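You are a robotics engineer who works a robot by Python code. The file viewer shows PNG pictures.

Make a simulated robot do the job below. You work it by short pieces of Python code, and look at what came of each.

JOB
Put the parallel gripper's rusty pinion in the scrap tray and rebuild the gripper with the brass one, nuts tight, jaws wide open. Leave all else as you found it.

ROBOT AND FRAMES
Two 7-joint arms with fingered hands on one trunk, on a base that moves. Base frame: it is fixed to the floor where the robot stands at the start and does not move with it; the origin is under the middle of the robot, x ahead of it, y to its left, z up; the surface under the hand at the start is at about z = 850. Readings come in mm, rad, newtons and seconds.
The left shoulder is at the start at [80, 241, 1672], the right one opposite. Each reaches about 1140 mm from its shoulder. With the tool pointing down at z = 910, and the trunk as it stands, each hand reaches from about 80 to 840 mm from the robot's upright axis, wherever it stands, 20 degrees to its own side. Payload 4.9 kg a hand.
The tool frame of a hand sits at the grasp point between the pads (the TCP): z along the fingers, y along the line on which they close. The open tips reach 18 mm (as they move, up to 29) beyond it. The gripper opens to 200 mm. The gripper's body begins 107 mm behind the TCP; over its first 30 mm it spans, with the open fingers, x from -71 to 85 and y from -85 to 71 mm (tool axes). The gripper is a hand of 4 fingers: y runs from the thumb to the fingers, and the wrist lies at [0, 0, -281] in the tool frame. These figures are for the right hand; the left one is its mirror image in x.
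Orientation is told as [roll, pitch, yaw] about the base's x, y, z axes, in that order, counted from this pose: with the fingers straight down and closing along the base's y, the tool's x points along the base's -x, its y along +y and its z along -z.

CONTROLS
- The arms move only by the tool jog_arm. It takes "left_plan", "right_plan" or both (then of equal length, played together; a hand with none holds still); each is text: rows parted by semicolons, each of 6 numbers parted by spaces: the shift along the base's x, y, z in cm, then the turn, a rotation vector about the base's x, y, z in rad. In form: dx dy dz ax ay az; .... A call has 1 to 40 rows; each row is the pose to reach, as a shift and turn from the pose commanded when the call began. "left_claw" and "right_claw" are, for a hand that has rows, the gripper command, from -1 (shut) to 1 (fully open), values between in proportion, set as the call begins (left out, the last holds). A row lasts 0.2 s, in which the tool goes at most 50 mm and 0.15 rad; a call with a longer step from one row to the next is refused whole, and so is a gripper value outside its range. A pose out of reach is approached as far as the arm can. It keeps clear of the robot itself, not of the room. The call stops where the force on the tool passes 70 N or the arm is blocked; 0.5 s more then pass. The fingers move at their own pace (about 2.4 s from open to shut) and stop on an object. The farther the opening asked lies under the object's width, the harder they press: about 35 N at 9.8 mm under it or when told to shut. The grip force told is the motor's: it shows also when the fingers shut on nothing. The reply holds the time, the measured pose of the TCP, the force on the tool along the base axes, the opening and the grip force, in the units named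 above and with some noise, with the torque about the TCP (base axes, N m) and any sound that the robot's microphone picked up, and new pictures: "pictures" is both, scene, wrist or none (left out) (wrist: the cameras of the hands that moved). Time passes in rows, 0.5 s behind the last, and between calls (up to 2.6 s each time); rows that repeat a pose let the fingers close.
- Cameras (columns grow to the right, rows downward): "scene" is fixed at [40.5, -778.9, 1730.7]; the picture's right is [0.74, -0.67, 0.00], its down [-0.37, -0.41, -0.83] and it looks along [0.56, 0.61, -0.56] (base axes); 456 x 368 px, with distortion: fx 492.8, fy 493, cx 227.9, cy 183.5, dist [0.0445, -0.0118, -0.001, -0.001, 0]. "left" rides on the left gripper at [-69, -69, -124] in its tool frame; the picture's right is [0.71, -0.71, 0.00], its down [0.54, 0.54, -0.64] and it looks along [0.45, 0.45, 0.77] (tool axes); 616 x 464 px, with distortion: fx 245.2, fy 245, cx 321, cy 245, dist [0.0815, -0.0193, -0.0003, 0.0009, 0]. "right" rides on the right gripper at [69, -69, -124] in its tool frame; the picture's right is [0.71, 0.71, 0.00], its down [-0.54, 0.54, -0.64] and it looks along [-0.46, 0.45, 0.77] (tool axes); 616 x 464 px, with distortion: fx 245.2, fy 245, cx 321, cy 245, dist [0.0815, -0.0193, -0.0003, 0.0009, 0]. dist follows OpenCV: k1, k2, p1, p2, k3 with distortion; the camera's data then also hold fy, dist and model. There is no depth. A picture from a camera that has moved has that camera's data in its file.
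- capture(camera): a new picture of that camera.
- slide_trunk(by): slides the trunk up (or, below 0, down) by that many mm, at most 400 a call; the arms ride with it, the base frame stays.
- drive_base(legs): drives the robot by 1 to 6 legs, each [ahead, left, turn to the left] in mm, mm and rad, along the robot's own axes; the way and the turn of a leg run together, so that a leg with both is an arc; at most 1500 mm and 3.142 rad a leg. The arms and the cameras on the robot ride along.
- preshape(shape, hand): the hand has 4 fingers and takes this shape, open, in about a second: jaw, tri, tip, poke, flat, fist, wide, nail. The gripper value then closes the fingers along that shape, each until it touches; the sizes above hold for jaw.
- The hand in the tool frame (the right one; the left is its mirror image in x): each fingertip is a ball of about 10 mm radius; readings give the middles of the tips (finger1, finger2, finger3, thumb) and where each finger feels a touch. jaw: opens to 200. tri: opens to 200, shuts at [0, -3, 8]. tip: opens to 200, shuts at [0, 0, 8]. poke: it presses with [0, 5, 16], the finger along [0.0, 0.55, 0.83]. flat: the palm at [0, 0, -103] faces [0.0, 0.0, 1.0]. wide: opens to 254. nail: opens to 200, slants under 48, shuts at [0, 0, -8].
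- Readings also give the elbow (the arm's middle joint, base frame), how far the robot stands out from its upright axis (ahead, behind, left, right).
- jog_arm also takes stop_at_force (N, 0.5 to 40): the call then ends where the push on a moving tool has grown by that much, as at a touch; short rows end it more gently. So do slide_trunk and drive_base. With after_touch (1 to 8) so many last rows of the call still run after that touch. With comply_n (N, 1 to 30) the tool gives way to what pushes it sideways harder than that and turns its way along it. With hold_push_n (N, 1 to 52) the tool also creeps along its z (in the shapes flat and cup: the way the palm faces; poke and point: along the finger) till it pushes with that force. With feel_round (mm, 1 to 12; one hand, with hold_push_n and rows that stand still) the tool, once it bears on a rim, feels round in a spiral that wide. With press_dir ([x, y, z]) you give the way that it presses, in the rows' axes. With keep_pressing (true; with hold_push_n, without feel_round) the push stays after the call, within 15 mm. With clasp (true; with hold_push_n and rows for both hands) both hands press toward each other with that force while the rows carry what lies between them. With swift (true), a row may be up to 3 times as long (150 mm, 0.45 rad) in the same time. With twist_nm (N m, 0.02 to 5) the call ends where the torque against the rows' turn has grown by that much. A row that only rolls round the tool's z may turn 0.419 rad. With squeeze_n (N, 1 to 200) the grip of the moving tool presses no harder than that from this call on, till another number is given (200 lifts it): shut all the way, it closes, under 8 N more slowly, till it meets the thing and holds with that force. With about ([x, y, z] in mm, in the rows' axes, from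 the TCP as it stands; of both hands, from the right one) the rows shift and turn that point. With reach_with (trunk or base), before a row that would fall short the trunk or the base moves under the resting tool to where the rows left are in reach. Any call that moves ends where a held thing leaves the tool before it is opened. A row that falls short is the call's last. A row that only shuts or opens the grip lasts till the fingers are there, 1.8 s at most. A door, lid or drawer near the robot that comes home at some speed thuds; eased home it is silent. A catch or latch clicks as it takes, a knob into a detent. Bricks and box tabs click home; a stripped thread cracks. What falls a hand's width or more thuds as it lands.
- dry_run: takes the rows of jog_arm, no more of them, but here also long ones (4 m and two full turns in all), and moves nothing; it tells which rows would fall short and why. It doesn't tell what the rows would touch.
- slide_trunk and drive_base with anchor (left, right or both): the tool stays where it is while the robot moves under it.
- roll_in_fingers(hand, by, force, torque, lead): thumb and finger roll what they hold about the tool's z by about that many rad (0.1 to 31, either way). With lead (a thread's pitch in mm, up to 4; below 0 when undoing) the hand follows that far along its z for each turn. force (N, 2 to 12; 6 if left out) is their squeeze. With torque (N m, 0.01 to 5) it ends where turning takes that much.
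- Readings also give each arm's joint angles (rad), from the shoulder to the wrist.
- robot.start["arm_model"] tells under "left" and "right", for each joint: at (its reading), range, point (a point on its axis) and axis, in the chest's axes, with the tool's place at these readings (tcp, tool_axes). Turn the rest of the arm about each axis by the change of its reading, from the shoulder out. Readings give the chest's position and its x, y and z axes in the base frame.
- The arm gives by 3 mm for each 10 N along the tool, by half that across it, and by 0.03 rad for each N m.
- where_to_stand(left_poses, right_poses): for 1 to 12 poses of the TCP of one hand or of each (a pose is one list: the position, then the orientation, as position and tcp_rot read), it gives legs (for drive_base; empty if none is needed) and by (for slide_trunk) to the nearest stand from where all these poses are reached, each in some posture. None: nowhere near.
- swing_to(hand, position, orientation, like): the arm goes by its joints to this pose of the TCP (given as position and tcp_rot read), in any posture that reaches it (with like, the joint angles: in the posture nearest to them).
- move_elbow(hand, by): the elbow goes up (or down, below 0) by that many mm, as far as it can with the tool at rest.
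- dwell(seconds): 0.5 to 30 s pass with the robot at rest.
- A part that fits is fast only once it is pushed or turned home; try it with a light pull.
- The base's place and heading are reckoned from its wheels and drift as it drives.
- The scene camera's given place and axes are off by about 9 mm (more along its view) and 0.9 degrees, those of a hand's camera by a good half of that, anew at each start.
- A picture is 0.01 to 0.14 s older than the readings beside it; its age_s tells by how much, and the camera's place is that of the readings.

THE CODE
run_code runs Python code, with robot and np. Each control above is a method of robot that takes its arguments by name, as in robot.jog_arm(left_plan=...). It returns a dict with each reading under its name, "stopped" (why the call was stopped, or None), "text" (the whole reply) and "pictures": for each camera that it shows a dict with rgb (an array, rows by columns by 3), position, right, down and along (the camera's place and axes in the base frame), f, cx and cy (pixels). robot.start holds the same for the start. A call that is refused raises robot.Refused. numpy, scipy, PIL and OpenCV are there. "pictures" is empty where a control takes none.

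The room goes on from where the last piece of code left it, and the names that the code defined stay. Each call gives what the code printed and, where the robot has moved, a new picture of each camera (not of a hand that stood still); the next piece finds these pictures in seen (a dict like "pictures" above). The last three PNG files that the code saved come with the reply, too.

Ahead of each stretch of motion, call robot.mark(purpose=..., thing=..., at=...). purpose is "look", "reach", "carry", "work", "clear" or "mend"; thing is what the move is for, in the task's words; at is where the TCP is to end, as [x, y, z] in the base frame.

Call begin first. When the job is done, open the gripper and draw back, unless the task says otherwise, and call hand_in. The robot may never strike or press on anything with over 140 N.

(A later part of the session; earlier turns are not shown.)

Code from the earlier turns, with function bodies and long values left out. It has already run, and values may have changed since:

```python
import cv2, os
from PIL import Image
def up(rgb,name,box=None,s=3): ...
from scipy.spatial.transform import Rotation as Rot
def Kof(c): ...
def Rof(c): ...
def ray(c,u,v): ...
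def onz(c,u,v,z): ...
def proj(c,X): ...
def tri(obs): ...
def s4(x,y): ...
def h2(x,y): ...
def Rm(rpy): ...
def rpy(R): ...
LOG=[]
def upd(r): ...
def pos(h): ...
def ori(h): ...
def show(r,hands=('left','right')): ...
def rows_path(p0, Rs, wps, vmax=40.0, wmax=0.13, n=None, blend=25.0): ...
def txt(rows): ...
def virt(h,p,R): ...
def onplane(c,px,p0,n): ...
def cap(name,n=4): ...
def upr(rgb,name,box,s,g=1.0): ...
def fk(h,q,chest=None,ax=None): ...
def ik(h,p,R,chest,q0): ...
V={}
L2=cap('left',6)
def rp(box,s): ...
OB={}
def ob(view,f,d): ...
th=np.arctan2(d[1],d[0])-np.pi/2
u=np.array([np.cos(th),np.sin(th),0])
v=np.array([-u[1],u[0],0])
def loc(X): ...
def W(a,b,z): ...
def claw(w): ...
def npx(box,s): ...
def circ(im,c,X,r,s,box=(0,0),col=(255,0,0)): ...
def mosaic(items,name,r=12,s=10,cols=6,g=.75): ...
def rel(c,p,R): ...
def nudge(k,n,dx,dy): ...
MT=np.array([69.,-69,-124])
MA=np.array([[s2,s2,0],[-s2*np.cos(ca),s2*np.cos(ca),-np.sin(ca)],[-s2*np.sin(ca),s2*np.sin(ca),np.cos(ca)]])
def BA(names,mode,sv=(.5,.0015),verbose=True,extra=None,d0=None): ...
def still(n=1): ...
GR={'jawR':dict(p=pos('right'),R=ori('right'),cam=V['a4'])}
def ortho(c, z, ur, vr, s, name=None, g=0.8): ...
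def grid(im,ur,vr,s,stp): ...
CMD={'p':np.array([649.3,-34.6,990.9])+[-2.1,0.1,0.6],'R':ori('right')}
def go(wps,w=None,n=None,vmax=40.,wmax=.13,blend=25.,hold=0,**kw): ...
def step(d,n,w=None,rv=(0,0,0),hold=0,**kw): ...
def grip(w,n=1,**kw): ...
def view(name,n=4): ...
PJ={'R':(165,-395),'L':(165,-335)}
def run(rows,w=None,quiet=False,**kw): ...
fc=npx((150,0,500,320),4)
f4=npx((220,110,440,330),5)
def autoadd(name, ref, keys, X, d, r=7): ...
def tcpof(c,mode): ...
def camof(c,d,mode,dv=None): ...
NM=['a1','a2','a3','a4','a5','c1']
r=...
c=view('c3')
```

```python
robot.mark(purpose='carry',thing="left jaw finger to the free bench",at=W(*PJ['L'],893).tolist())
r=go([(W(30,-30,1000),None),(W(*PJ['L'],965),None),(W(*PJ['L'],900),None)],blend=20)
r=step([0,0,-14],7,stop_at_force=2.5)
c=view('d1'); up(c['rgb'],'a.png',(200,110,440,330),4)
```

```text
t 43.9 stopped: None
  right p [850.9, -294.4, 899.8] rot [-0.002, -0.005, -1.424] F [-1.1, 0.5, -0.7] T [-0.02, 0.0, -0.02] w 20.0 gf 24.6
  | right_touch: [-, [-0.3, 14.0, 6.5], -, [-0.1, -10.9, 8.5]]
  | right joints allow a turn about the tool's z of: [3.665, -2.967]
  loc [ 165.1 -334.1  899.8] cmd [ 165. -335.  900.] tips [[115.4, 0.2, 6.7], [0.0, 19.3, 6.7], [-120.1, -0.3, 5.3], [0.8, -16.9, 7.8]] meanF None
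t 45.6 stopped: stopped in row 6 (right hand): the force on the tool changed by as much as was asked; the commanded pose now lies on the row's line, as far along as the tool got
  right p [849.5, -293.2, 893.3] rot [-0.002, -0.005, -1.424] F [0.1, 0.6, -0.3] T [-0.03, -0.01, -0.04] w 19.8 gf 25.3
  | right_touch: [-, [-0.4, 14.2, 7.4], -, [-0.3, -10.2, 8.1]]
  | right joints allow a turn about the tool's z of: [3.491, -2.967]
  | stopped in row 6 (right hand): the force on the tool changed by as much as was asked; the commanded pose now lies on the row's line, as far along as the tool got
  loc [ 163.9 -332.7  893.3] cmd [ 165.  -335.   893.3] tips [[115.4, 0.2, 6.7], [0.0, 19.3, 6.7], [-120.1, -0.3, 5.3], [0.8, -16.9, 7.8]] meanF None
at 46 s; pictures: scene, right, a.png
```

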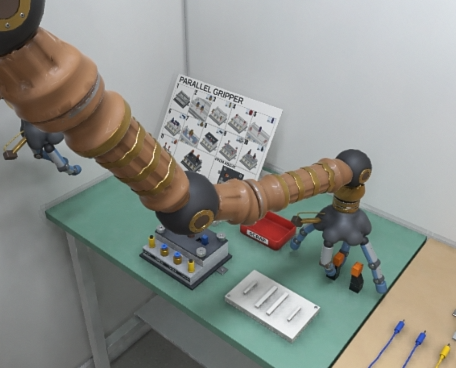

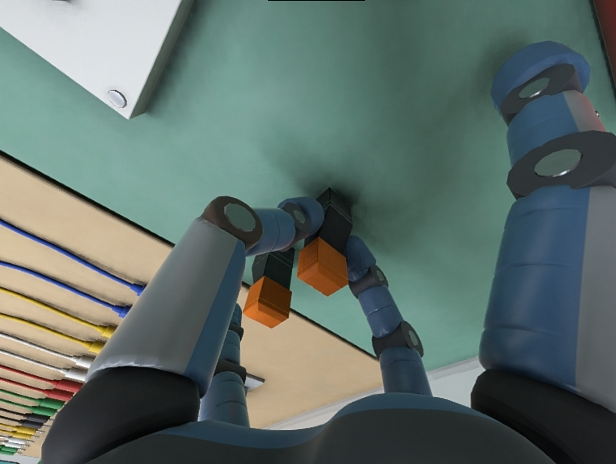

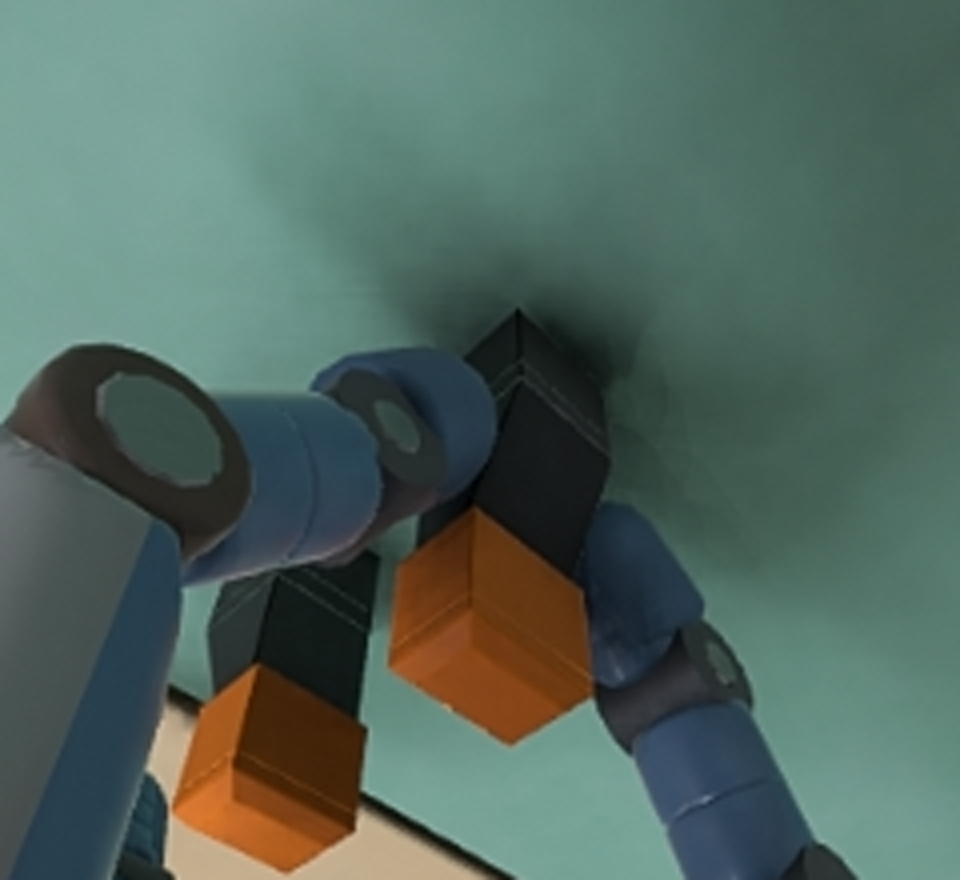

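```python
GR['jawL']['set']=CMD['p'].copy(); GR['jawL']['setcam']=V['d1']
D,DV,X=BA(NM,'all',sv=(.7,.0015),verbose=False)
def cam(n): return camof(V[n],D,'all',DV.get(n))
def crop(c,X0,r,s,g=.6):
    x,y_=proj(c,X0)[0]; box=(x-r,y_-r)
    M=np.array([[s,0,-box[0]*s],[0,s,-box[1]*s]],float)
    t=cv2.warpAffine((255*(c['rgb']/255.)**g).astype(np.uint8),M,(2*r*s,2*r*s),flags=cv2.INTER_LANCZOS4)
    def draw(Ps,col=(255,0,0),closed=True):
        pts=(proj(c,Ps)-box)*s; cv2.polylines(t,[(pts*16).astype(np.int32)],closed,col,1,cv2.LINE_AA,4)
    return t,draw
def ring(Xc,r): return [np.array(Xc)+r*np.array([np.cos(a),np.sin(a),0]) for a in np.linspace(0,6.2832,48)]
T=[]
for n,k in (('c1','nBL'),('c1','nBR'),('a1','nFL'),('a1','nBR'),('a4','nFR'),('a5','nFR')):
    t,dr=crop(cam(n),X[k]-[0,0,6],22,11); dr(ring(X[k],12)); dr(ring(X[k]-[0,0,10],12),(0,255,0)); dr(ring(X[k]-[0,0,14],12),(0,255,255)); T.append(t)
Image.fromarray(np.vstack([np.hstack(T[:3]),np.hstack(T[3:])])).save('a.png')
upr(L2['rgb'],'b.png',(65,105,165,195),14,.6)
print(*[(k,loc(X[k])) for k in X])
```

```text
('nFL', array([-36.8,  67.8, 925.2])) ('nFR', array([-37.1, -71.5, 925.1])) ('nBR', array([ 38.9, -71.7, 924.9])) ('nBL', array([ 39. ,  68.2, 924.7])) ('hub', array([  0.7,  -1.8, 921.5])) ('fitL', array([-72.8,  21.2, 910.7])) ('fitR', array([-72.8, -24.6, 910.5])) ('wpFR', array([124. ,  23.6, 865.7])) ('silL', array([-72.7,  66.7, 916.2])) ('silR', array([-72.8, -70.9, 917.1])) ('stepFL', array([-92.3,  82.8, 883.8])) ('stepFR', array([-92.7, -86.8, 884.2])) ('wpscr', array([231.3,  30.3, 867.3])) ('brass', array([171.2, 110.9, 899.4])) ('tabL', array([  1. , 105.2, 856.9])) ('chBR', array([263.3,   8.4, 853.7])) ('rpBL', array([  43.4, -176. ,  867.5])) ('slotLf', array([ -5.8,  20.3, 910.4])) ('slotLb',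 array([  8.2,  20.3, 911.1])) ('slotRf', array([ -6.1, -23.9, 910.9])) ('slotRb', array([  7.8, -23.6, 911.3])) ('pRfi', array([-10.5, -34.5, 963.4]))
at 46 s; pictures: a.png, b.png
```

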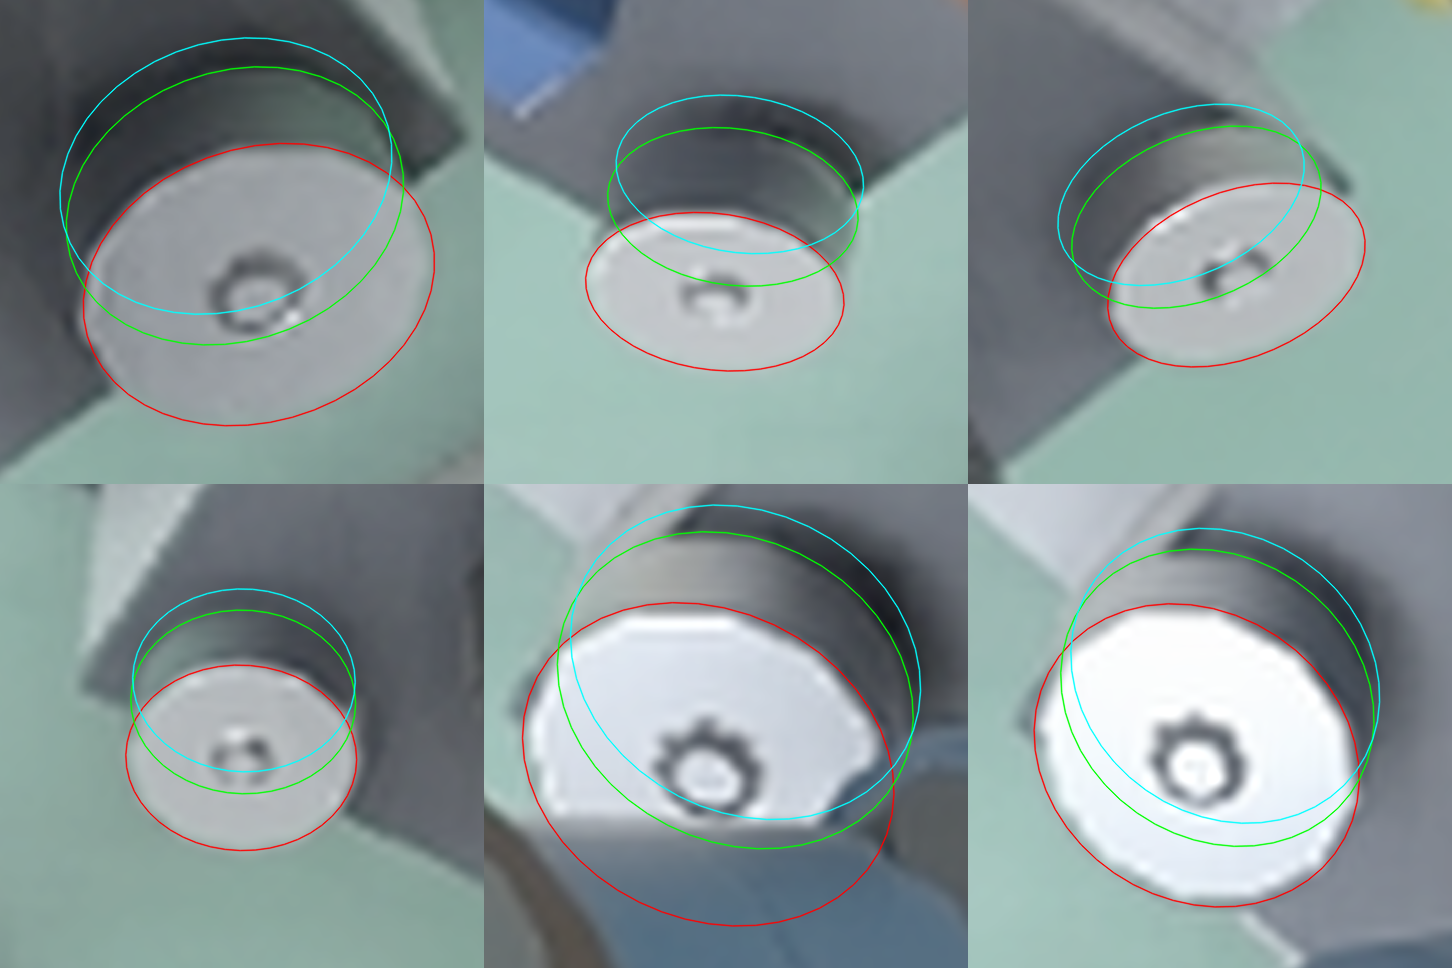

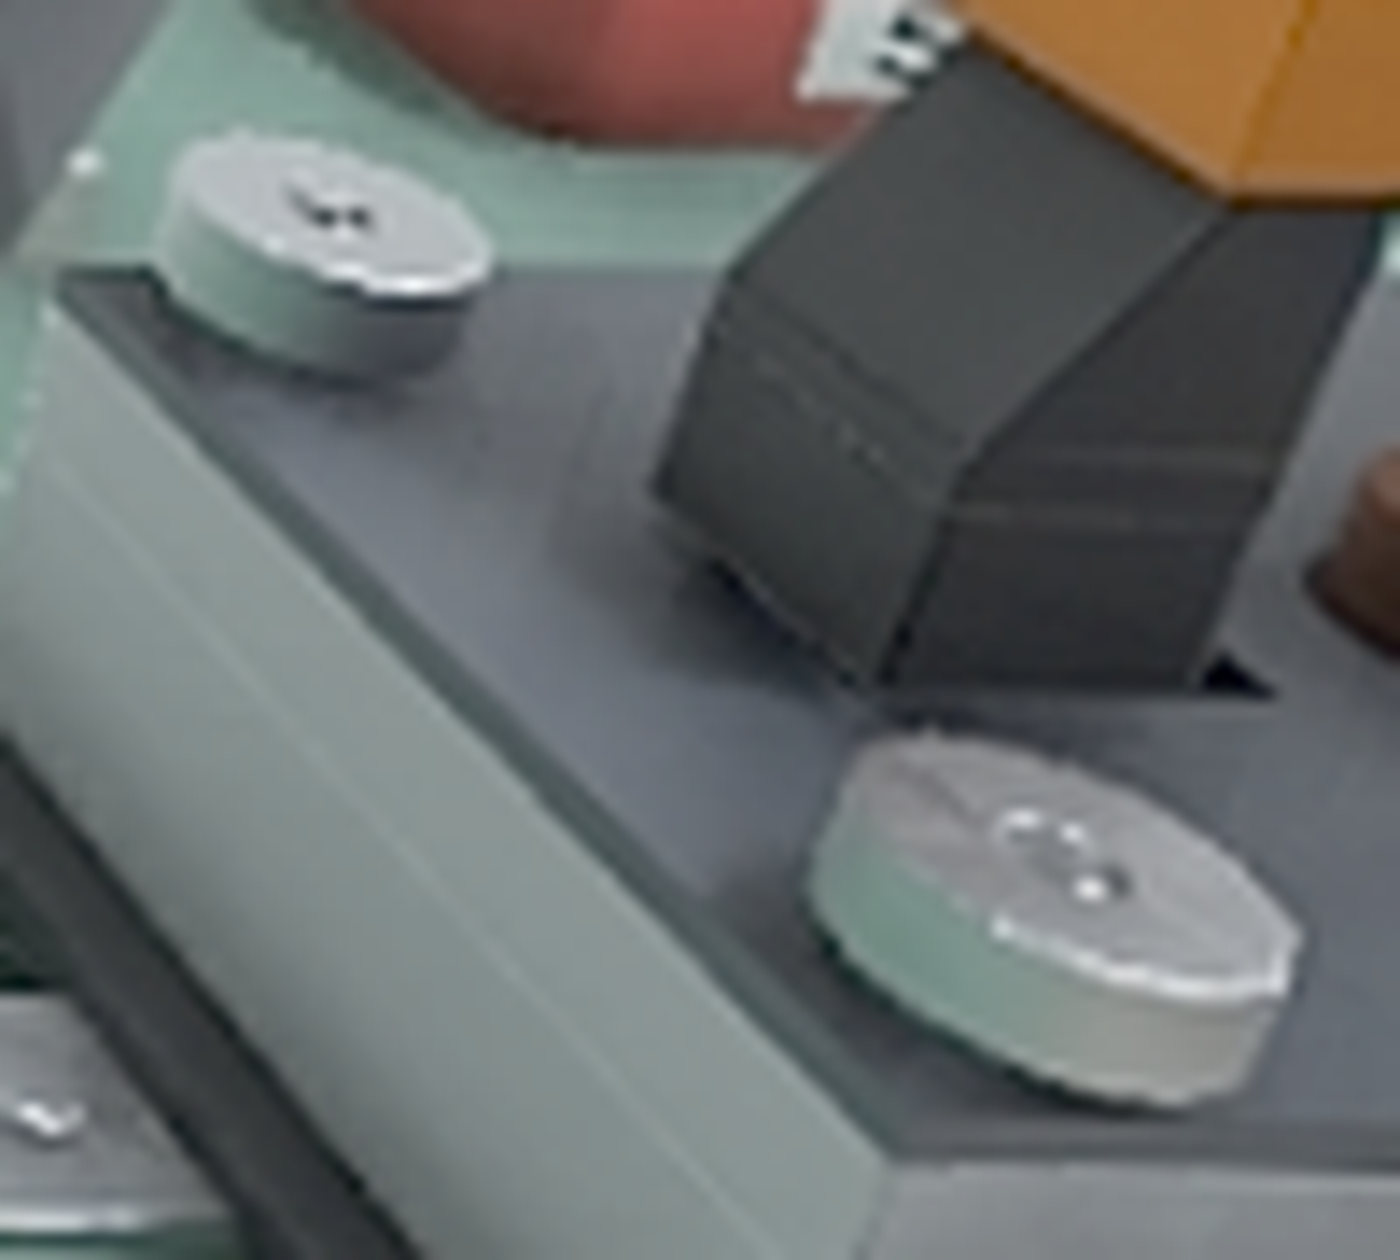

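```python
NUT={'FR':(-37.1,-71.6),'BR':(38.9,-71.7),'FL':(-36.9,68.0),'BL':(39.1,68.1)}
def RY(deg): return Rm([0,0,th+np.radians(deg)])
print(rpy(CMD['R'])*57.3,np.degrees(th))
robot.mark(purpose='clear',thing="left jaw finger",at=W(165,-335,955).tolist())
r=run([[0,0,z,0,0,0] for z in (0,0,0,4,16,36,60)],w=46)
c=view('d2',2)
robot.mark(purpose='reach',thing="the front right nut",at=W(*NUT['FR'],930).tolist())
r=go([(W(100,-250,985),RY(-62)),(W(*NUT['FR'],975),RY(0)),(W(*NUT['FR'],952),RY(0))],blend=25)
c=view('e1'); up(c['rgb'],'a.png',(180,80,520,340),4)
```

```text
[  0.1  -0.3 -81.7] 8.36490477320599
t 48.3 stopped: None
  right p [852.7, -294.3, 953.7] rot [0.001, -0.008, -1.422] F [-0.8, -0.1, -0.1] T [-0.03, 0.03, 0.01] w 46.2 gf 0.1
  | right joints allow a turn about the tool's z of: [3.665, -2.967]
  loc [ 166.9 -334.3  953.7] cmd [ 165.  -335.   953.3] tips [[145.4, 0.3, -13.5], [0.4, 33.5, 7.9], [-145.9, 0.1, -12.4], [0.0, -33.1, 8.1]] meanF None
t 52.3 stopped: None
  right p [613.5, -63.2, 951.7] rot [-0.005, -0.001, 0.144] F [0.6, -1.2, 0.4] T [-0.02, 0.01, -0.03] w 46.2 gf 0.0
  | right joints allow a turn about the tool's z of: [4.189, -1.571]
  loc [-36.2 -70.9 951.7] cmd [-37.1 -71.6 952. ] tips [[145.4, 0.3, -13.5], [0.4, 33.5, 7.9], [-145.9, 0.1, -12.4], [0.0, -33.1, 8.1]] meanF None
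at 52 s; pictures: scene, right, a.png
```

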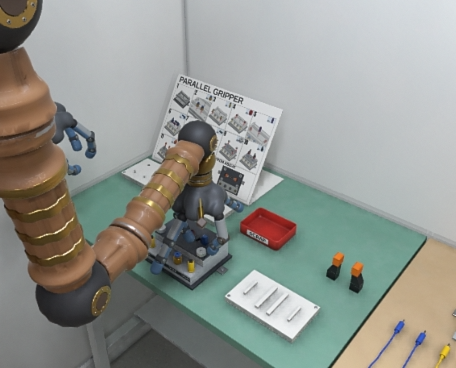

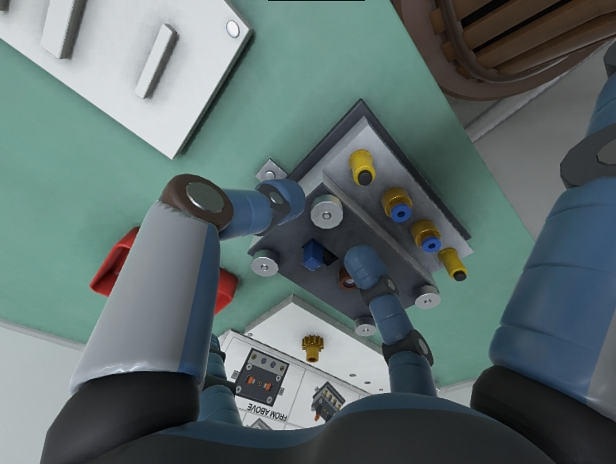

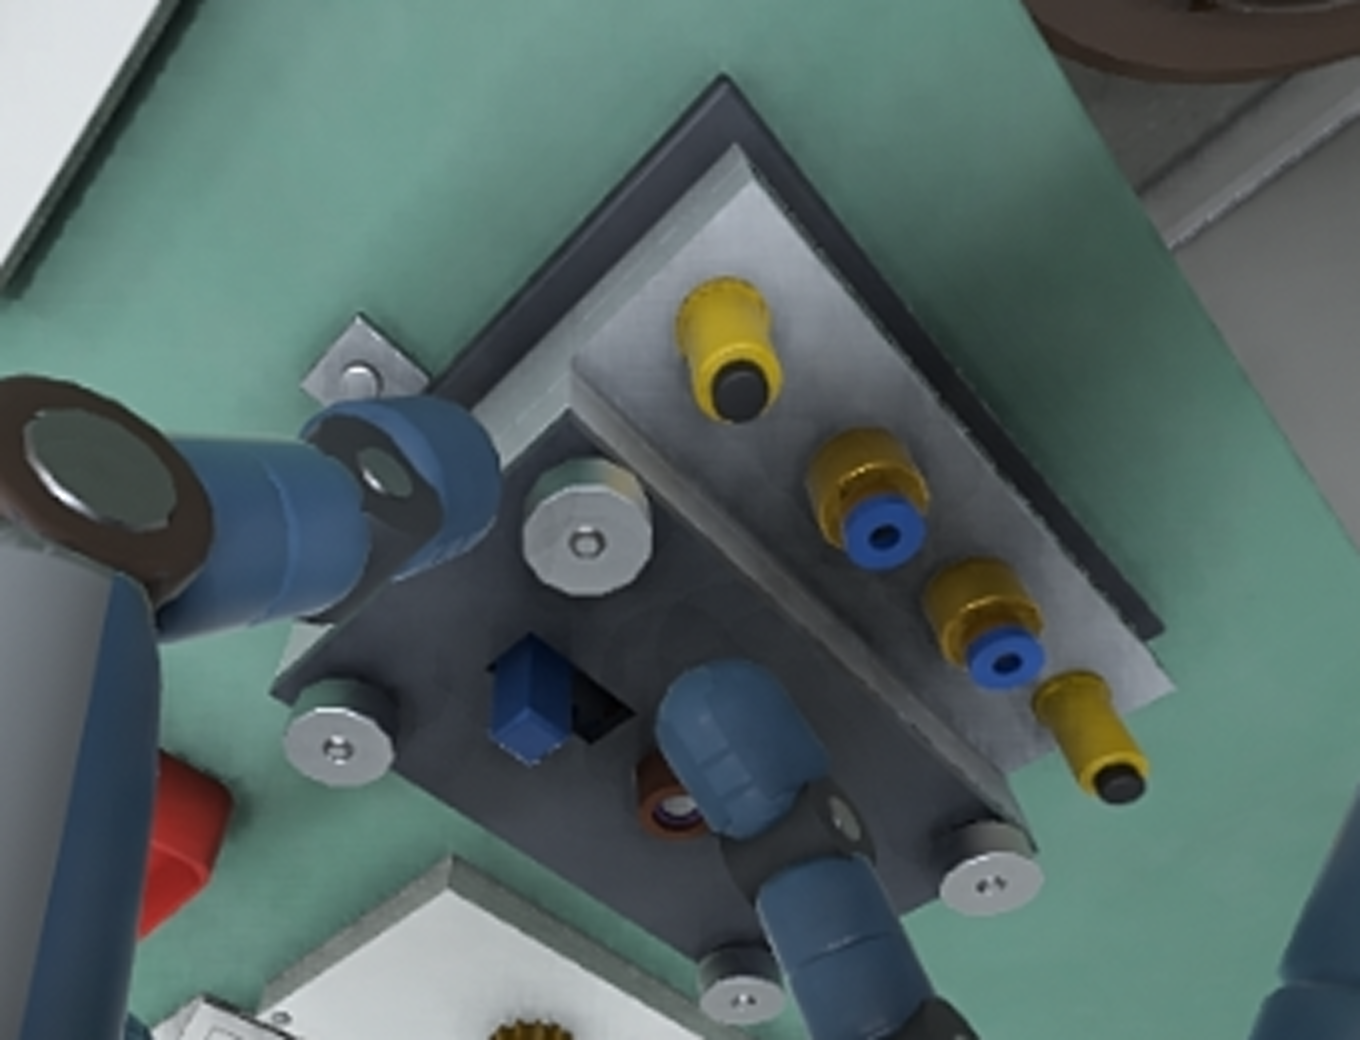

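```python
fe=npx((180,80,520,340),4)
ob('e1',fe,dict(nFR=(587,541),nBR=(339,747),nFL=(991,883),nBL=(742,999),silR=(740,397),fitR=(884,535),fitL=(1007,662),silL=(1119,785),stepFR=(751,179),stepFL=(1176,688),tabR=(360,382),wpFR=(449,889),wpscr=(281,1018),slotRf=(636,713),slotRb=(591,744),cFR=(568,409),cBR=(270,691),postRa=(529,765),postRb=(490,731),postRc=(571,733)))
ob('e1',lambda x,y:(x,y),dict(rpBL=(171,159),brass=(312,358),rpscrFL=(233,29.5)))
ob('a1',h2,dict(rpscrFL=(540,127)))
ob('c1',fc,dict(postRa=(369,1104),postRb=(414,1134)))
OB['postRa']={'e1':fe(529,765),'c1':fc(444,1112)}; OB['postRb']={'e1':fe(490,731),'c1':fc(414,1134)}; OB['postRc']={'e1':fe(571,733),'c1':fc(402,1083)}
mosaic([(k+' '+n,V[n],o[n]) for n in ('e1',) for k,o in OB.items() if n in o]+[(k+' a1',V['a1'],OB[k]['a1']) for k in ('rpscrFL','brass','cFR','cBR','tabR','silL','stepFL','nBR')]+[(k+' c1',V['c1'],OB[k]['c1']) for k in ('postRa','postRb','postRc')],'a.png',g=.6,cols=8,r=10,s=9)
```

```text
at 52 s; pictures: a.png
```

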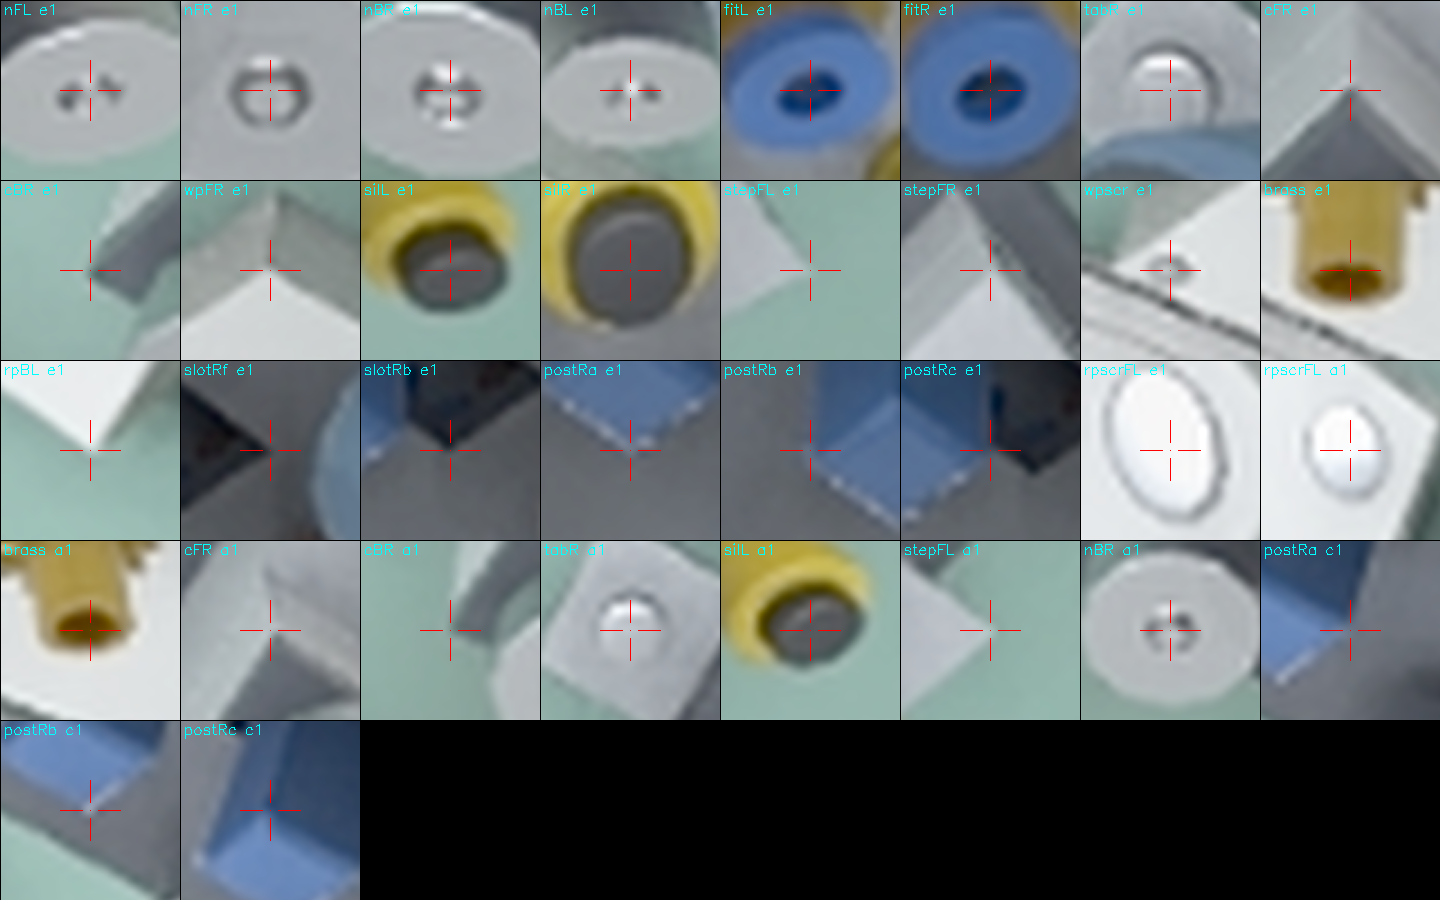

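```python
nudge('brass','e1',-.2,1.3);nudge('brass','a1',-.4,-.2);nudge('rpscrFL','e1',-.6,-.8);nudge('rpscrFL','a1',-.3,0);nudge('cFR','a1',.3,1.6);nudge('nFR','e1',0,.4);nudge('nBR','e1',-.3,.3);nudge('nFL','e1',0,.2);nudge('silL','e1',.1,.5);nudge('silL','a1',.1,.3);nudge('postRc','c1',-.4,.6);nudge('nBL','e1',.2,0.1)
NM=['a1','a2','a3','a4','a5','c1','e1']
for m in ('avg','all'):
    D,DV,X=BA(NM,m,sv=(.7,.0015))
    print('   ',{n:np.round(np.r_[x[:3],x[3:]*1000],1).tolist() for n,x in DV.items()})
    print(*[(k,loc(X[k])) for k in X])
    print('tcp',loc(tcpof(V['e1'],m)[0]+DV['e1'][:3]))
```

```text
avg cost 46.1 dt [-2.4, -2.64, -2.03] dr deg [-0.24, -0.31, -0.12] sd [0.9, 2.3, 2.63, 0.12, 0.2, 0.23] rms px [0.22, 0.18, 0.16, 0.17, 0.22, 0.25, 0.21]
    {'a1': [-0.5, -0.4, -0.7, -0.2, 0.5, -0.4], 'a2': [-0.4, 0.1, 0.3, 0.3, -0.6, 1.7], 'a3': [0.5, 0.2, 0.4, -1.3, 0.7, -1.1], 'a4': [0.1, -0.5, -0.3, -0.5, 0.4, -0.4], 'a5': [0.1, 0.3, -0.3, 0.5, -0.2, -0.1], 'c1': [-0.3, 0.0, 0.6, 0.2, -0.5, 1.0], 'e1': [0.5, 0.3, -0.0, 0.2, -0.1, -0.6]}
('nFL', array([-37.1,  67.7, 924.6])) ('nFR', array([-37.4, -71.9, 924.5])) ('nBR', array([ 38.7, -72.3, 924.3])) ('nBL', array([ 39.1,  68. , 924.1])) ('hub', array([  0.5,  -2.1, 921. ])) ('fitL', array([-73.1,  21. , 910.2])) ('fitR', array([-73.1, -24.9, 910. ])) ('tabR', array([   2. , -108.8,  852.7])) ('cFR', array([-44. , -84.1, 897.9])) ('cBR', array([ 50.6, -86.4, 907.5])) ('wpFR', array([123.5,  23.3, 865.8])) ('silL', array([-72.9,  66.8, 916.2])) ('silR', array([-73.2, -71. , 916.9])) ('stepFL', array([-92.5,  83. , 884.2])) ('stepFR', array([-93.1, -86.9, 883.8])) ('wpscr', array([231.8,  29.6, 866.7])) ('brass', array([172.5, 110.4, 898.3])) ('tabL', array([  1. , 105.2, 856.2])) ('chBR', array([263.5,   7.7, 853.3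])) ('rpBL', array([  43.4, -177.2,  866.3])) ('slotLf', array([ -6.,  20., 910.])) ('slotLb', array([  8. ,  20. , 910.7])) ('slotRf', array([ -6.3, -24.2, 910.4])) ('slotRb', array([  7.8, -24.1, 910.4])) ('pRfi', array([-10.8, -34.9, 962.9])) ('postRa', array([  7.4, -44.2, 931.6])) ('postRb', array([  7. , -56. , 930.6])) ('postRc', array([ -4.7, -44.1, 931. ])) ('rpscrFL', array([ -65.6, -183.6,  868.4]))
tcp [-35.9 -71.1 952.1]
all cost 45.3 dt [-2.68, -2.43, -1.92] dr deg [-0.26, -0.23, -0.22] sd [0.9, 2.27, 2.6, 0.12, 0.2, 0.23] rms px [0.22, 0.18, 0.16, 0.17, 0.22, 0.25, 0.21]
    {'a1': [-0.5, -0.3, -0.4, 0.0, 0.5, -0.3], 'a2': [-0.6, -0.2, 0.2, 0.2, -0.4, 1.7], 'a3': [0.4, 0.3, 0.4, -1.1, 0.8, -1.1], 'a4': [0.1, -0.3, -0.4, -0.4, 0.4, -0.4], 'a5': [0.0, 0.2, -0.2, 0.4, -0.2, -0.1], 'c1': [0.0, 0.0, 0.4, 0.2, -0.6, 0.9], 'e1': [0.5, 0.2, 0.1, 0.2, -0.2, -0.6]}
('nFL', array([-37.4,  67.4, 924.9])) ('nFR', array([-37.4, -72.1, 924.8])) ('nBR', array([ 38.6, -72.2, 924.7])) ('nBL', array([ 38.6,  67.9, 924.4])) ('hub', array([  0.3,  -2.2, 921.3])) ('fitL', array([-73.3,  20.7, 910.5])) ('fitR', array([-73.2, -25.2, 910.3])) ('tabR', array([   2. , -108.8,  853.2])) ('cFR', array([-44. , -84.2, 898.3])) ('cBR', array([ 50.4, -86.3, 907.9])) ('wpFR', array([123.1,  23.4, 866.2])) ('silL', array([-73.2,  66.4, 916.5])) ('silR', array([-73.2, -71.3, 917.2])) ('stepFL', array([-92.8,  82.6, 884.5])) ('stepFR', array([-93.1, -87.2, 884.3])) ('wpscr', array([231.2,  30. , 867.2])) ('brass', array([171.9, 110.5, 898.8])) ('tabL', array([  0.6, 104.9, 856.6])) ('chBR', array([262.9,   8.2, 853.8])) ('rpBL', array([  43.4, -177. ,  866.8])) ('slotLf', array([ -6.2,  19.8, 910.3])) ('slotLb', array([  7.7,  19.8, 911.1])) ('slotRf', array([ -6.5, -24.3, 910.8])) ('slotRb',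 array([  7.6, -24.2, 910.7])) ('pRfi', array([-11. , -35. , 963.3])) ('postRa', array([  7.2, -44.3, 932. ])) ('postRb', array([  6.9, -56.1, 930.9])) ('postRc', array([ -4.9, -44.2, 931.4])) ('rpscrFL', array([ -65.3, -183.6,  869. ]))
tcp [-36.  -71.3 952.2]
at 52 s; pictures: none, as the robot has not moved
```

```python
del OB['cFR']
def dl(a,b,z=0): return u*a+v*b+np.array([0,0,z])
d0=dl(-1.3,-.8)
rows=[np.r_[d0*min(1,(i+1)/3)+[0,0,z],0,0,0] for i,z in enumerate((-5,-10,-15,-18,-20,-22,-24,-26,-28))]
r=run(rows,stop_at_force=2.5)
c=view('e2'); up(c['rgb'],'a.png',(230,150,430,330),6)
```

```text
t 54.5 stopped: None
  right p [611.5, -62.6, 927.3] rot [0.007, -0.001, 0.145] F [-0.4, 2.4, 4.5] T [-0.08, 0.04, 0.0] w 48.5 gf 0.1
  | right_touch: [-, [0.3, 31.2, 17.7], -, -]
  | right joints allow a turn about the tool's z of: [4.189, -1.571]
  loc [-38.  -70.  927.3] cmd [-38.4 -72.4 924. ] tips [[145.4, 0.3, -13.5], [-0.7, 32.9, 7.5], [-145.9, 0.1, -12.4], [0.0, -33.1, 8.1]] meanF None
at 55 s; pictures: scene, right, a.png
```

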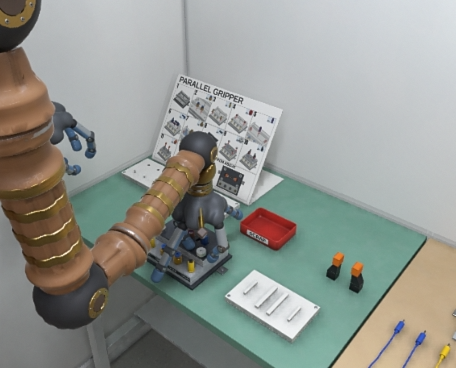

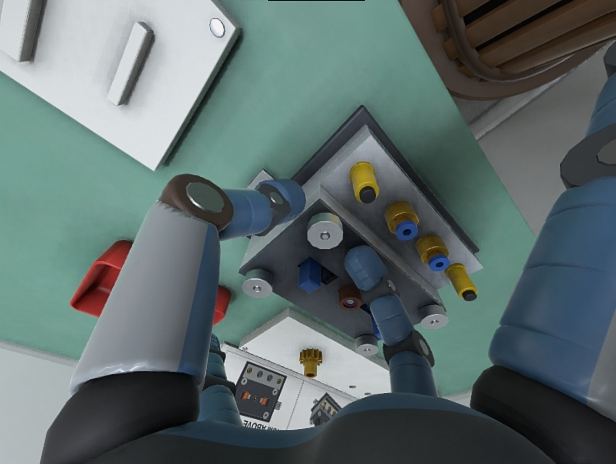

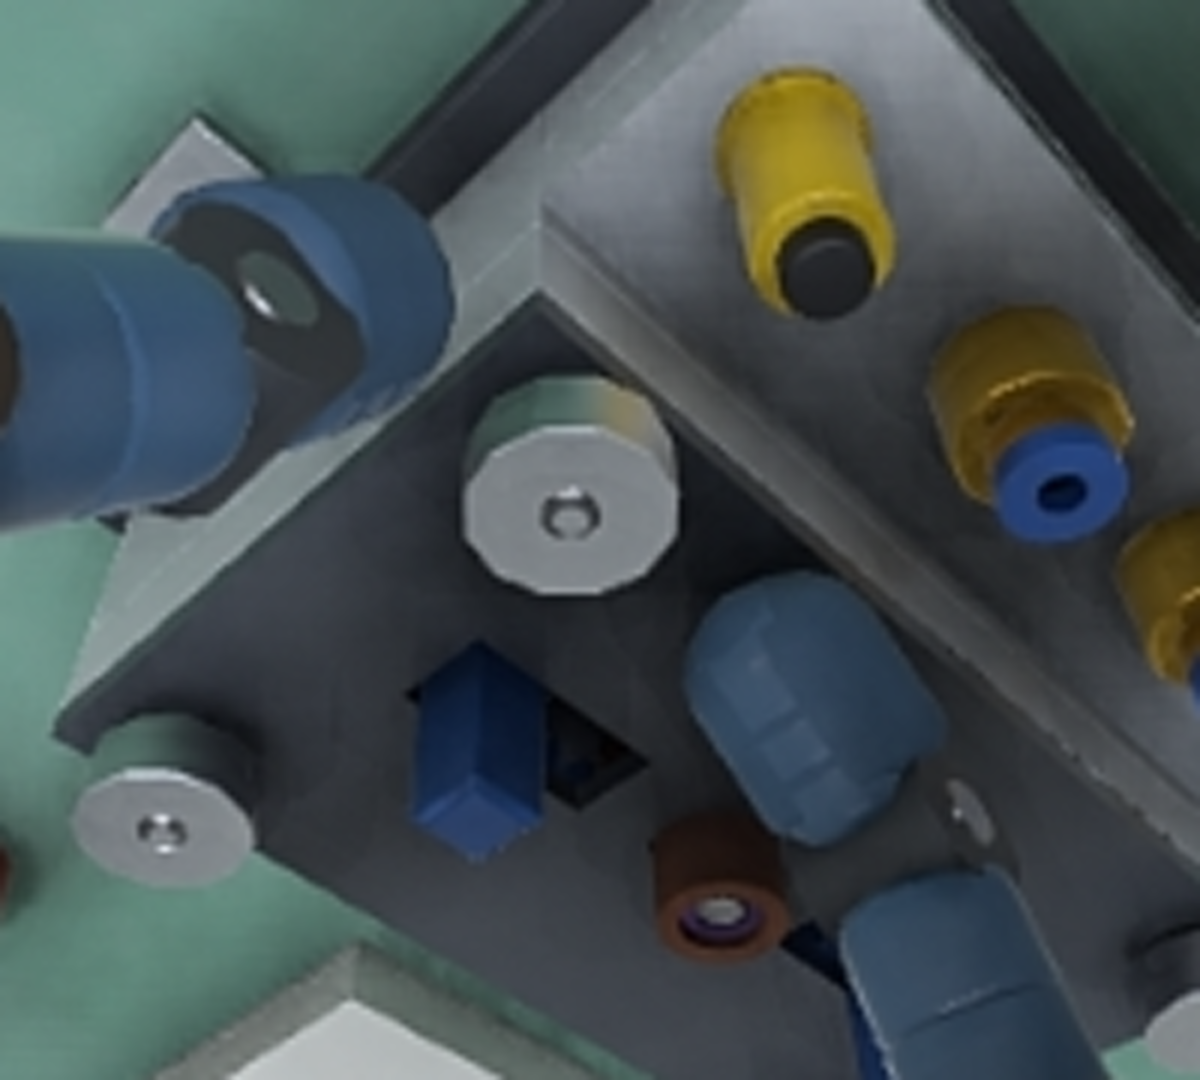

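```python
r=step([0,0,4],1)
robot.mark(purpose='work',thing="undo the front right nut",at=W(*NUT['FR'],930).tolist())
r=upd(robot.roll_in_fingers(hand='right',by=-0.8,force=10,lead=-1.0)); print(r['text'])
c=view('e3'); up(c['rgb'],'a.png',(230,150,430,330),6)
```

```text
t 55.2 stopped: None
  right p [612.1, -65.5, 929.8] rot [0.003, 0.004, 0.145] F [0.7, 1.8, 5.7] T [0.32, 0.0, -0.03] w 47.0 gf 0.0
  | right joints allow a turn about the tool's z of: [4.189, -1.571]
  loc [-37.9 -72.9 929.8] cmd [-38.4 -72.4 928. ] tips [[145.4, 0.3, -13.5], [-0.5, 33.8, 8.2], [-145.9, 0.1, -12.4], [0.0, -33.1, 8.1]] meanF None
t: 62.3
left_position: [496.7, 305.6, 1072.4]
left_tcp_rot: [0.357, 0.335, -2.155]
left_wrist_force: [-0.5, 0.5, 0.3]
left_mean force: [0.25, 0.1, 0.03]
left_torque: [0.02, -0.01, -0.02]
left_width: 49.2
left_gripper_force: 0.1
left_shape: jaw
left_fingertips: [[-35.6, 0.9, 7.9], [0.2, 35.1, 8.5], [34.4, 0.6, 8.1], [1.2, -35.2, 7.8]]
left_joint angles: [0.161, -0.639, 0.051, 2.508, 0.058, -1.384, -0.836]
left_elbow: [-33.2, 206.4, 1238.0]
right_position: [611.5, -66.7, 930.1]
right_tcp_rot: [0.001, 0.005, 0.944]
right_wrist_force: [0.8, 0.2, -0.4]
right_mean force: [0.54, -0.15, -0.3]
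right_torque: [0.0, 0.01, 0.0]
right_width: 27.4
right_gripper_force: 0.0
right_shape: tip
right_fingertips: [[144.3, -0.3, -10.8], [-0.1, 22.5, 8.7], [-145.9, 0.1, -12.4], [0.3, -22.9, 7.7]]
right_joint angles: [-0.29, -0.012, -0.105, 1.772, -0.003, -1.763, -2.119]
right_elbow: [231.3, -224.0, 1175.0]
trunk travel left (down, up): [-640.0, 200.0]
robot x, y, heading: [117.7, -0.3, 0.0]
stands out: [597.0, 300.0, 375.0, 337.0]
chest position: [119.2, 1.9, 1621.8]
chest axes: [[1.0, 0.0016, -0.0014], [-0.0016, 1.0, -0.0004], [0.0014, 0.0004, 1.0]]
fingers rolled: -0.803
strokes: 1
at 62 s; pictures: scene, right, a.png
```

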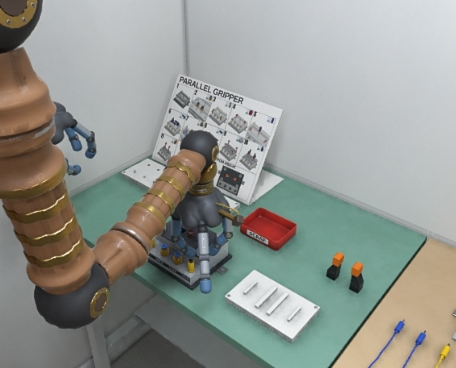

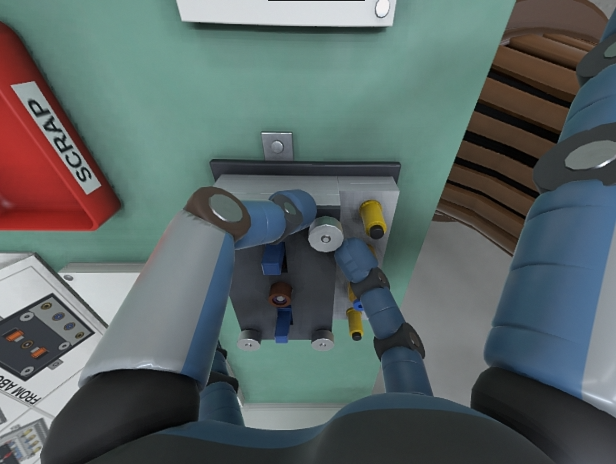

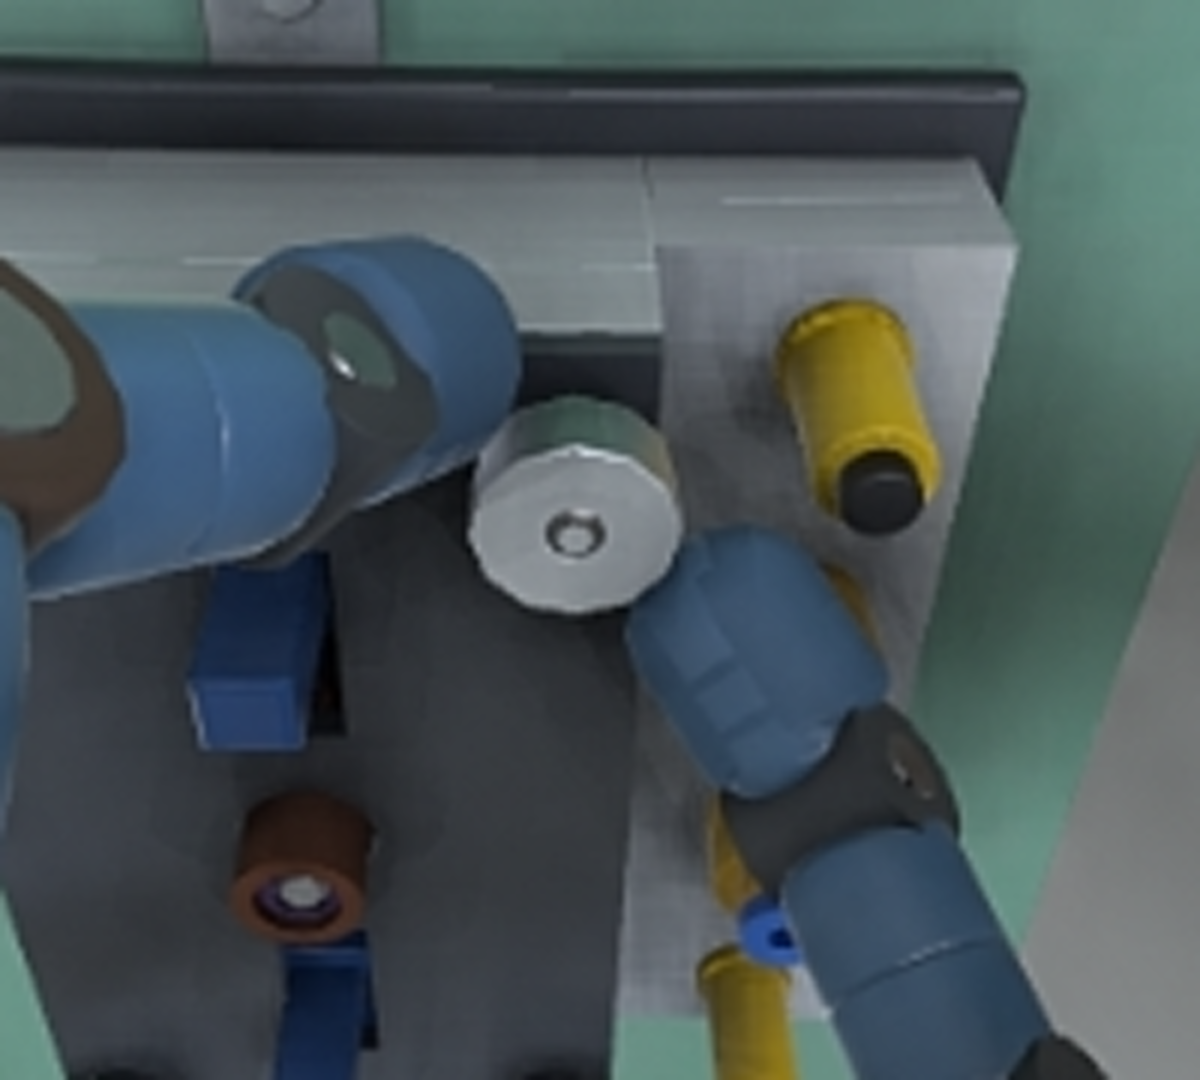

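```python
def cam(n): return camof(V[n],D,'all',DV.get(n))
def patch(c,a,b,z,r=18,s=12,g=.7): return ortho(c,z,(a-r,a+r),(b-r,b+r),s,g=g)
T=[patch(cam(n),-37.4,-72.1,924.8) for n in ('e1','e2','e3')]
Image.fromarray(np.hstack(T)).save('a.png')
print(LOG[-2]['text'])
```

```text
t: 55.2
left_position: [496.9, 305.6, 1072.3]
left_tcp_rot: [0.357, 0.335, -2.155]
left_wrist_force: [0.2, 0.2, 0.9]
left_torque: [-0.02, 0.01, -0.04]
left_width: 49.2
left_gripper_force: 0.0
left_shape: jaw
left_fingertips: [[-35.6, 0.9, 7.9], [0.2, 35.1, 8.5], [34.4, 0.6, 8.1], [1.2, -35.2, 7.8]]
left_joint angles: [0.161, -0.637, 0.051, 2.508, 0.056, -1.386, -0.836]
left_elbow: [-33.8, 205.2, 1238.4]
right_position: [612.1, -65.5, 929.8]
right_tcp_rot: [0.003, 0.004, 0.145]
right_wrist_force: [0.7, 1.8, 5.7]
right_torque: [0.32, 0.0, -0.03]
right_width: 47.0
right_gripper_force: 0.0
right_shape: tip
right_fingertips: [[145.4, 0.3, -13.5], [-0.5, 33.8, 8.2], [-145.9, 0.1, -12.4], [0.0, -33.1, 8.1]]
right_joint angles: [-0.286, -0.012, -0.11, 1.77, 0.003, -1.758, -1.318]
right_elbow: [231.3, -224.0, 1175.0]
right joints allow a turn about the tool's z of: [4.189, -1.571]
trunk travel left (down, up): [-640.0, 200.0]
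robot x, y, heading: [117.7, -0.4, 0.0]
stands out: [654.0, 300.0, 376.0, 337.0]
chest position: [118.9, 2.1, 1621.7]
chest axes: [[1.0, 0.0015, -0.0012], [-0.0015, 1.0, -0.0005], [0.0012, 0.0005, 1.0]]
at 62 s; pictures: a.png
```

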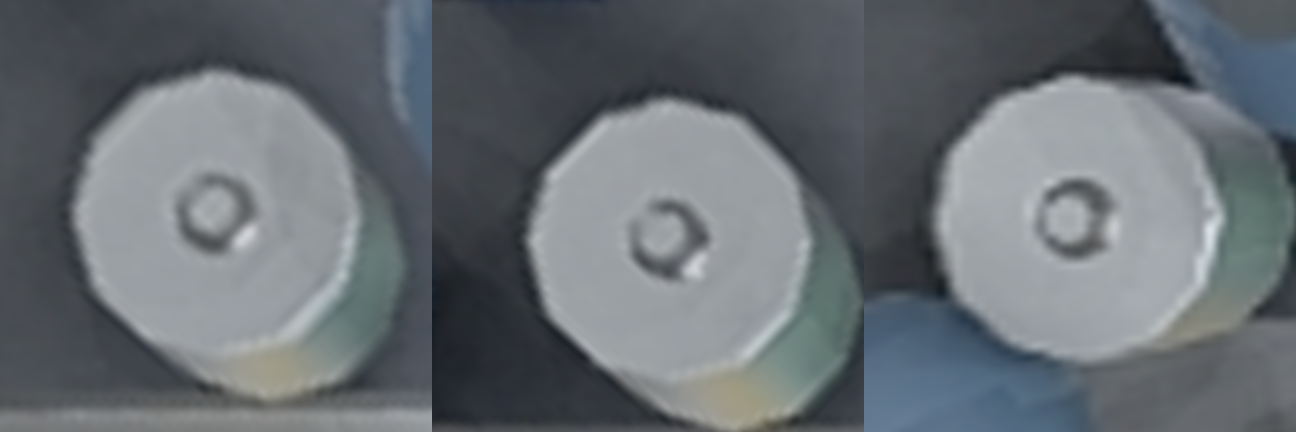

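```python
V['e3']=dict(V['e3'],rgb=cap('right',16)['rgb'])
def enh(t,k=8):
    g=t.astype(float).mean(2); m=np.median(g[g.shape[0]//3:2*g.shape[0]//3,g.shape[1]//4:3*g.shape[1]//4]); return np.clip(128+(g-m)*k,0,255).astype(np.uint8)
T=[enh(patch(cam(n),-37.4,-72.1,924.8,r=15,s=14,g=1)) for n in ('e1','e2','e3')]
Image.fromarray(np.hstack(T)).save('a.png')
```

```text
at 62 s; pictures: a.png
```

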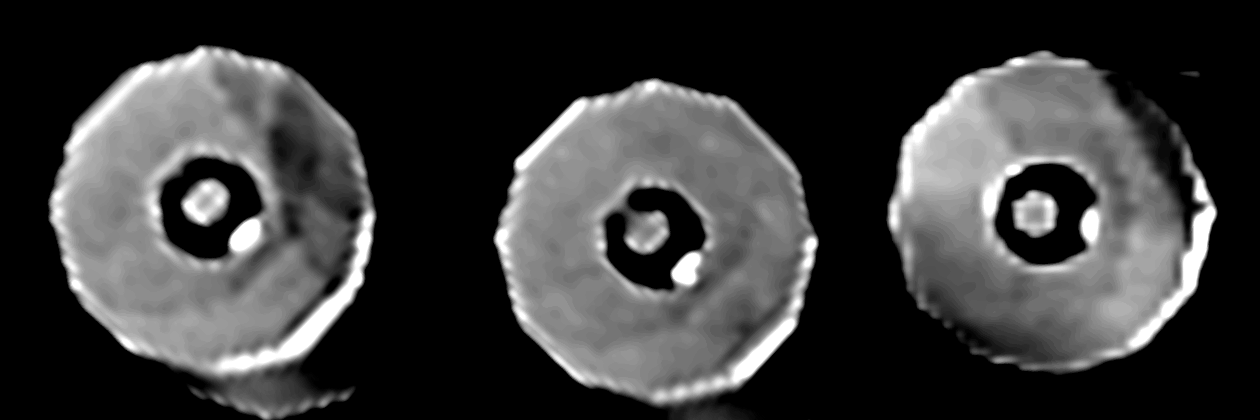

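```python
def toolcam():
    A=MA.copy(); p=MT+A.T@D[:3]; A=Rot.from_rotvec(D[3:]).as_matrix().T@A
    c=dict(V['a1']); c['position']=p; c['right'],c['down'],c['along']=A; return c
TC=toolcam(); print(TC['position'])
fg=npx((230,150,430,330),6)
ob('e3',fg,dict(nFR=(575,533),silR=(881,497),stepFR=(1016,246),hub=(298,893),postRa=(201,748),postRb=(192,682),postRc=(303,748),slotRf=(345,735)))
ob('e3',lambda x,y:(x,y),dict(nBL=(249.5,345),nFL=(323,345),tabR=(277,146.5),silL=(356.5,337),rpBL=(181,22),rpscrFL=(382.5,8.5),wpscr=(68.5,277.5)))
ob('e2',fg,dict(nFR=(570,514),silR=(826,276),nBR=(162,832),fitR=(1061,490),hub=(720,912),postRa=(479,860),postRb=(414,820),postRc=(542,818),slotRf=(650,763),slotRb=(580,809),wpFR=(353,1000)))
mosaic([(k+' '+n,V[n],o[n]) for n in ('e2','e3') for k,o in OB.items() if n in o],'a.png',g=.6,cols=8,r=10,s=9)
for z in (5,6,7,8): print(z,onz(TC,*OB['nFR']['e3'],z))
```

```text
[  69.3  -73.1 -123.9]
5 [-1.9  1.3  5. ]
6 [-2.4  1.9  6. ]
7 [-3.   2.5  7. ]
8 [-3.5  3.1  8. ]
at 62 s; pictures: a.png
```

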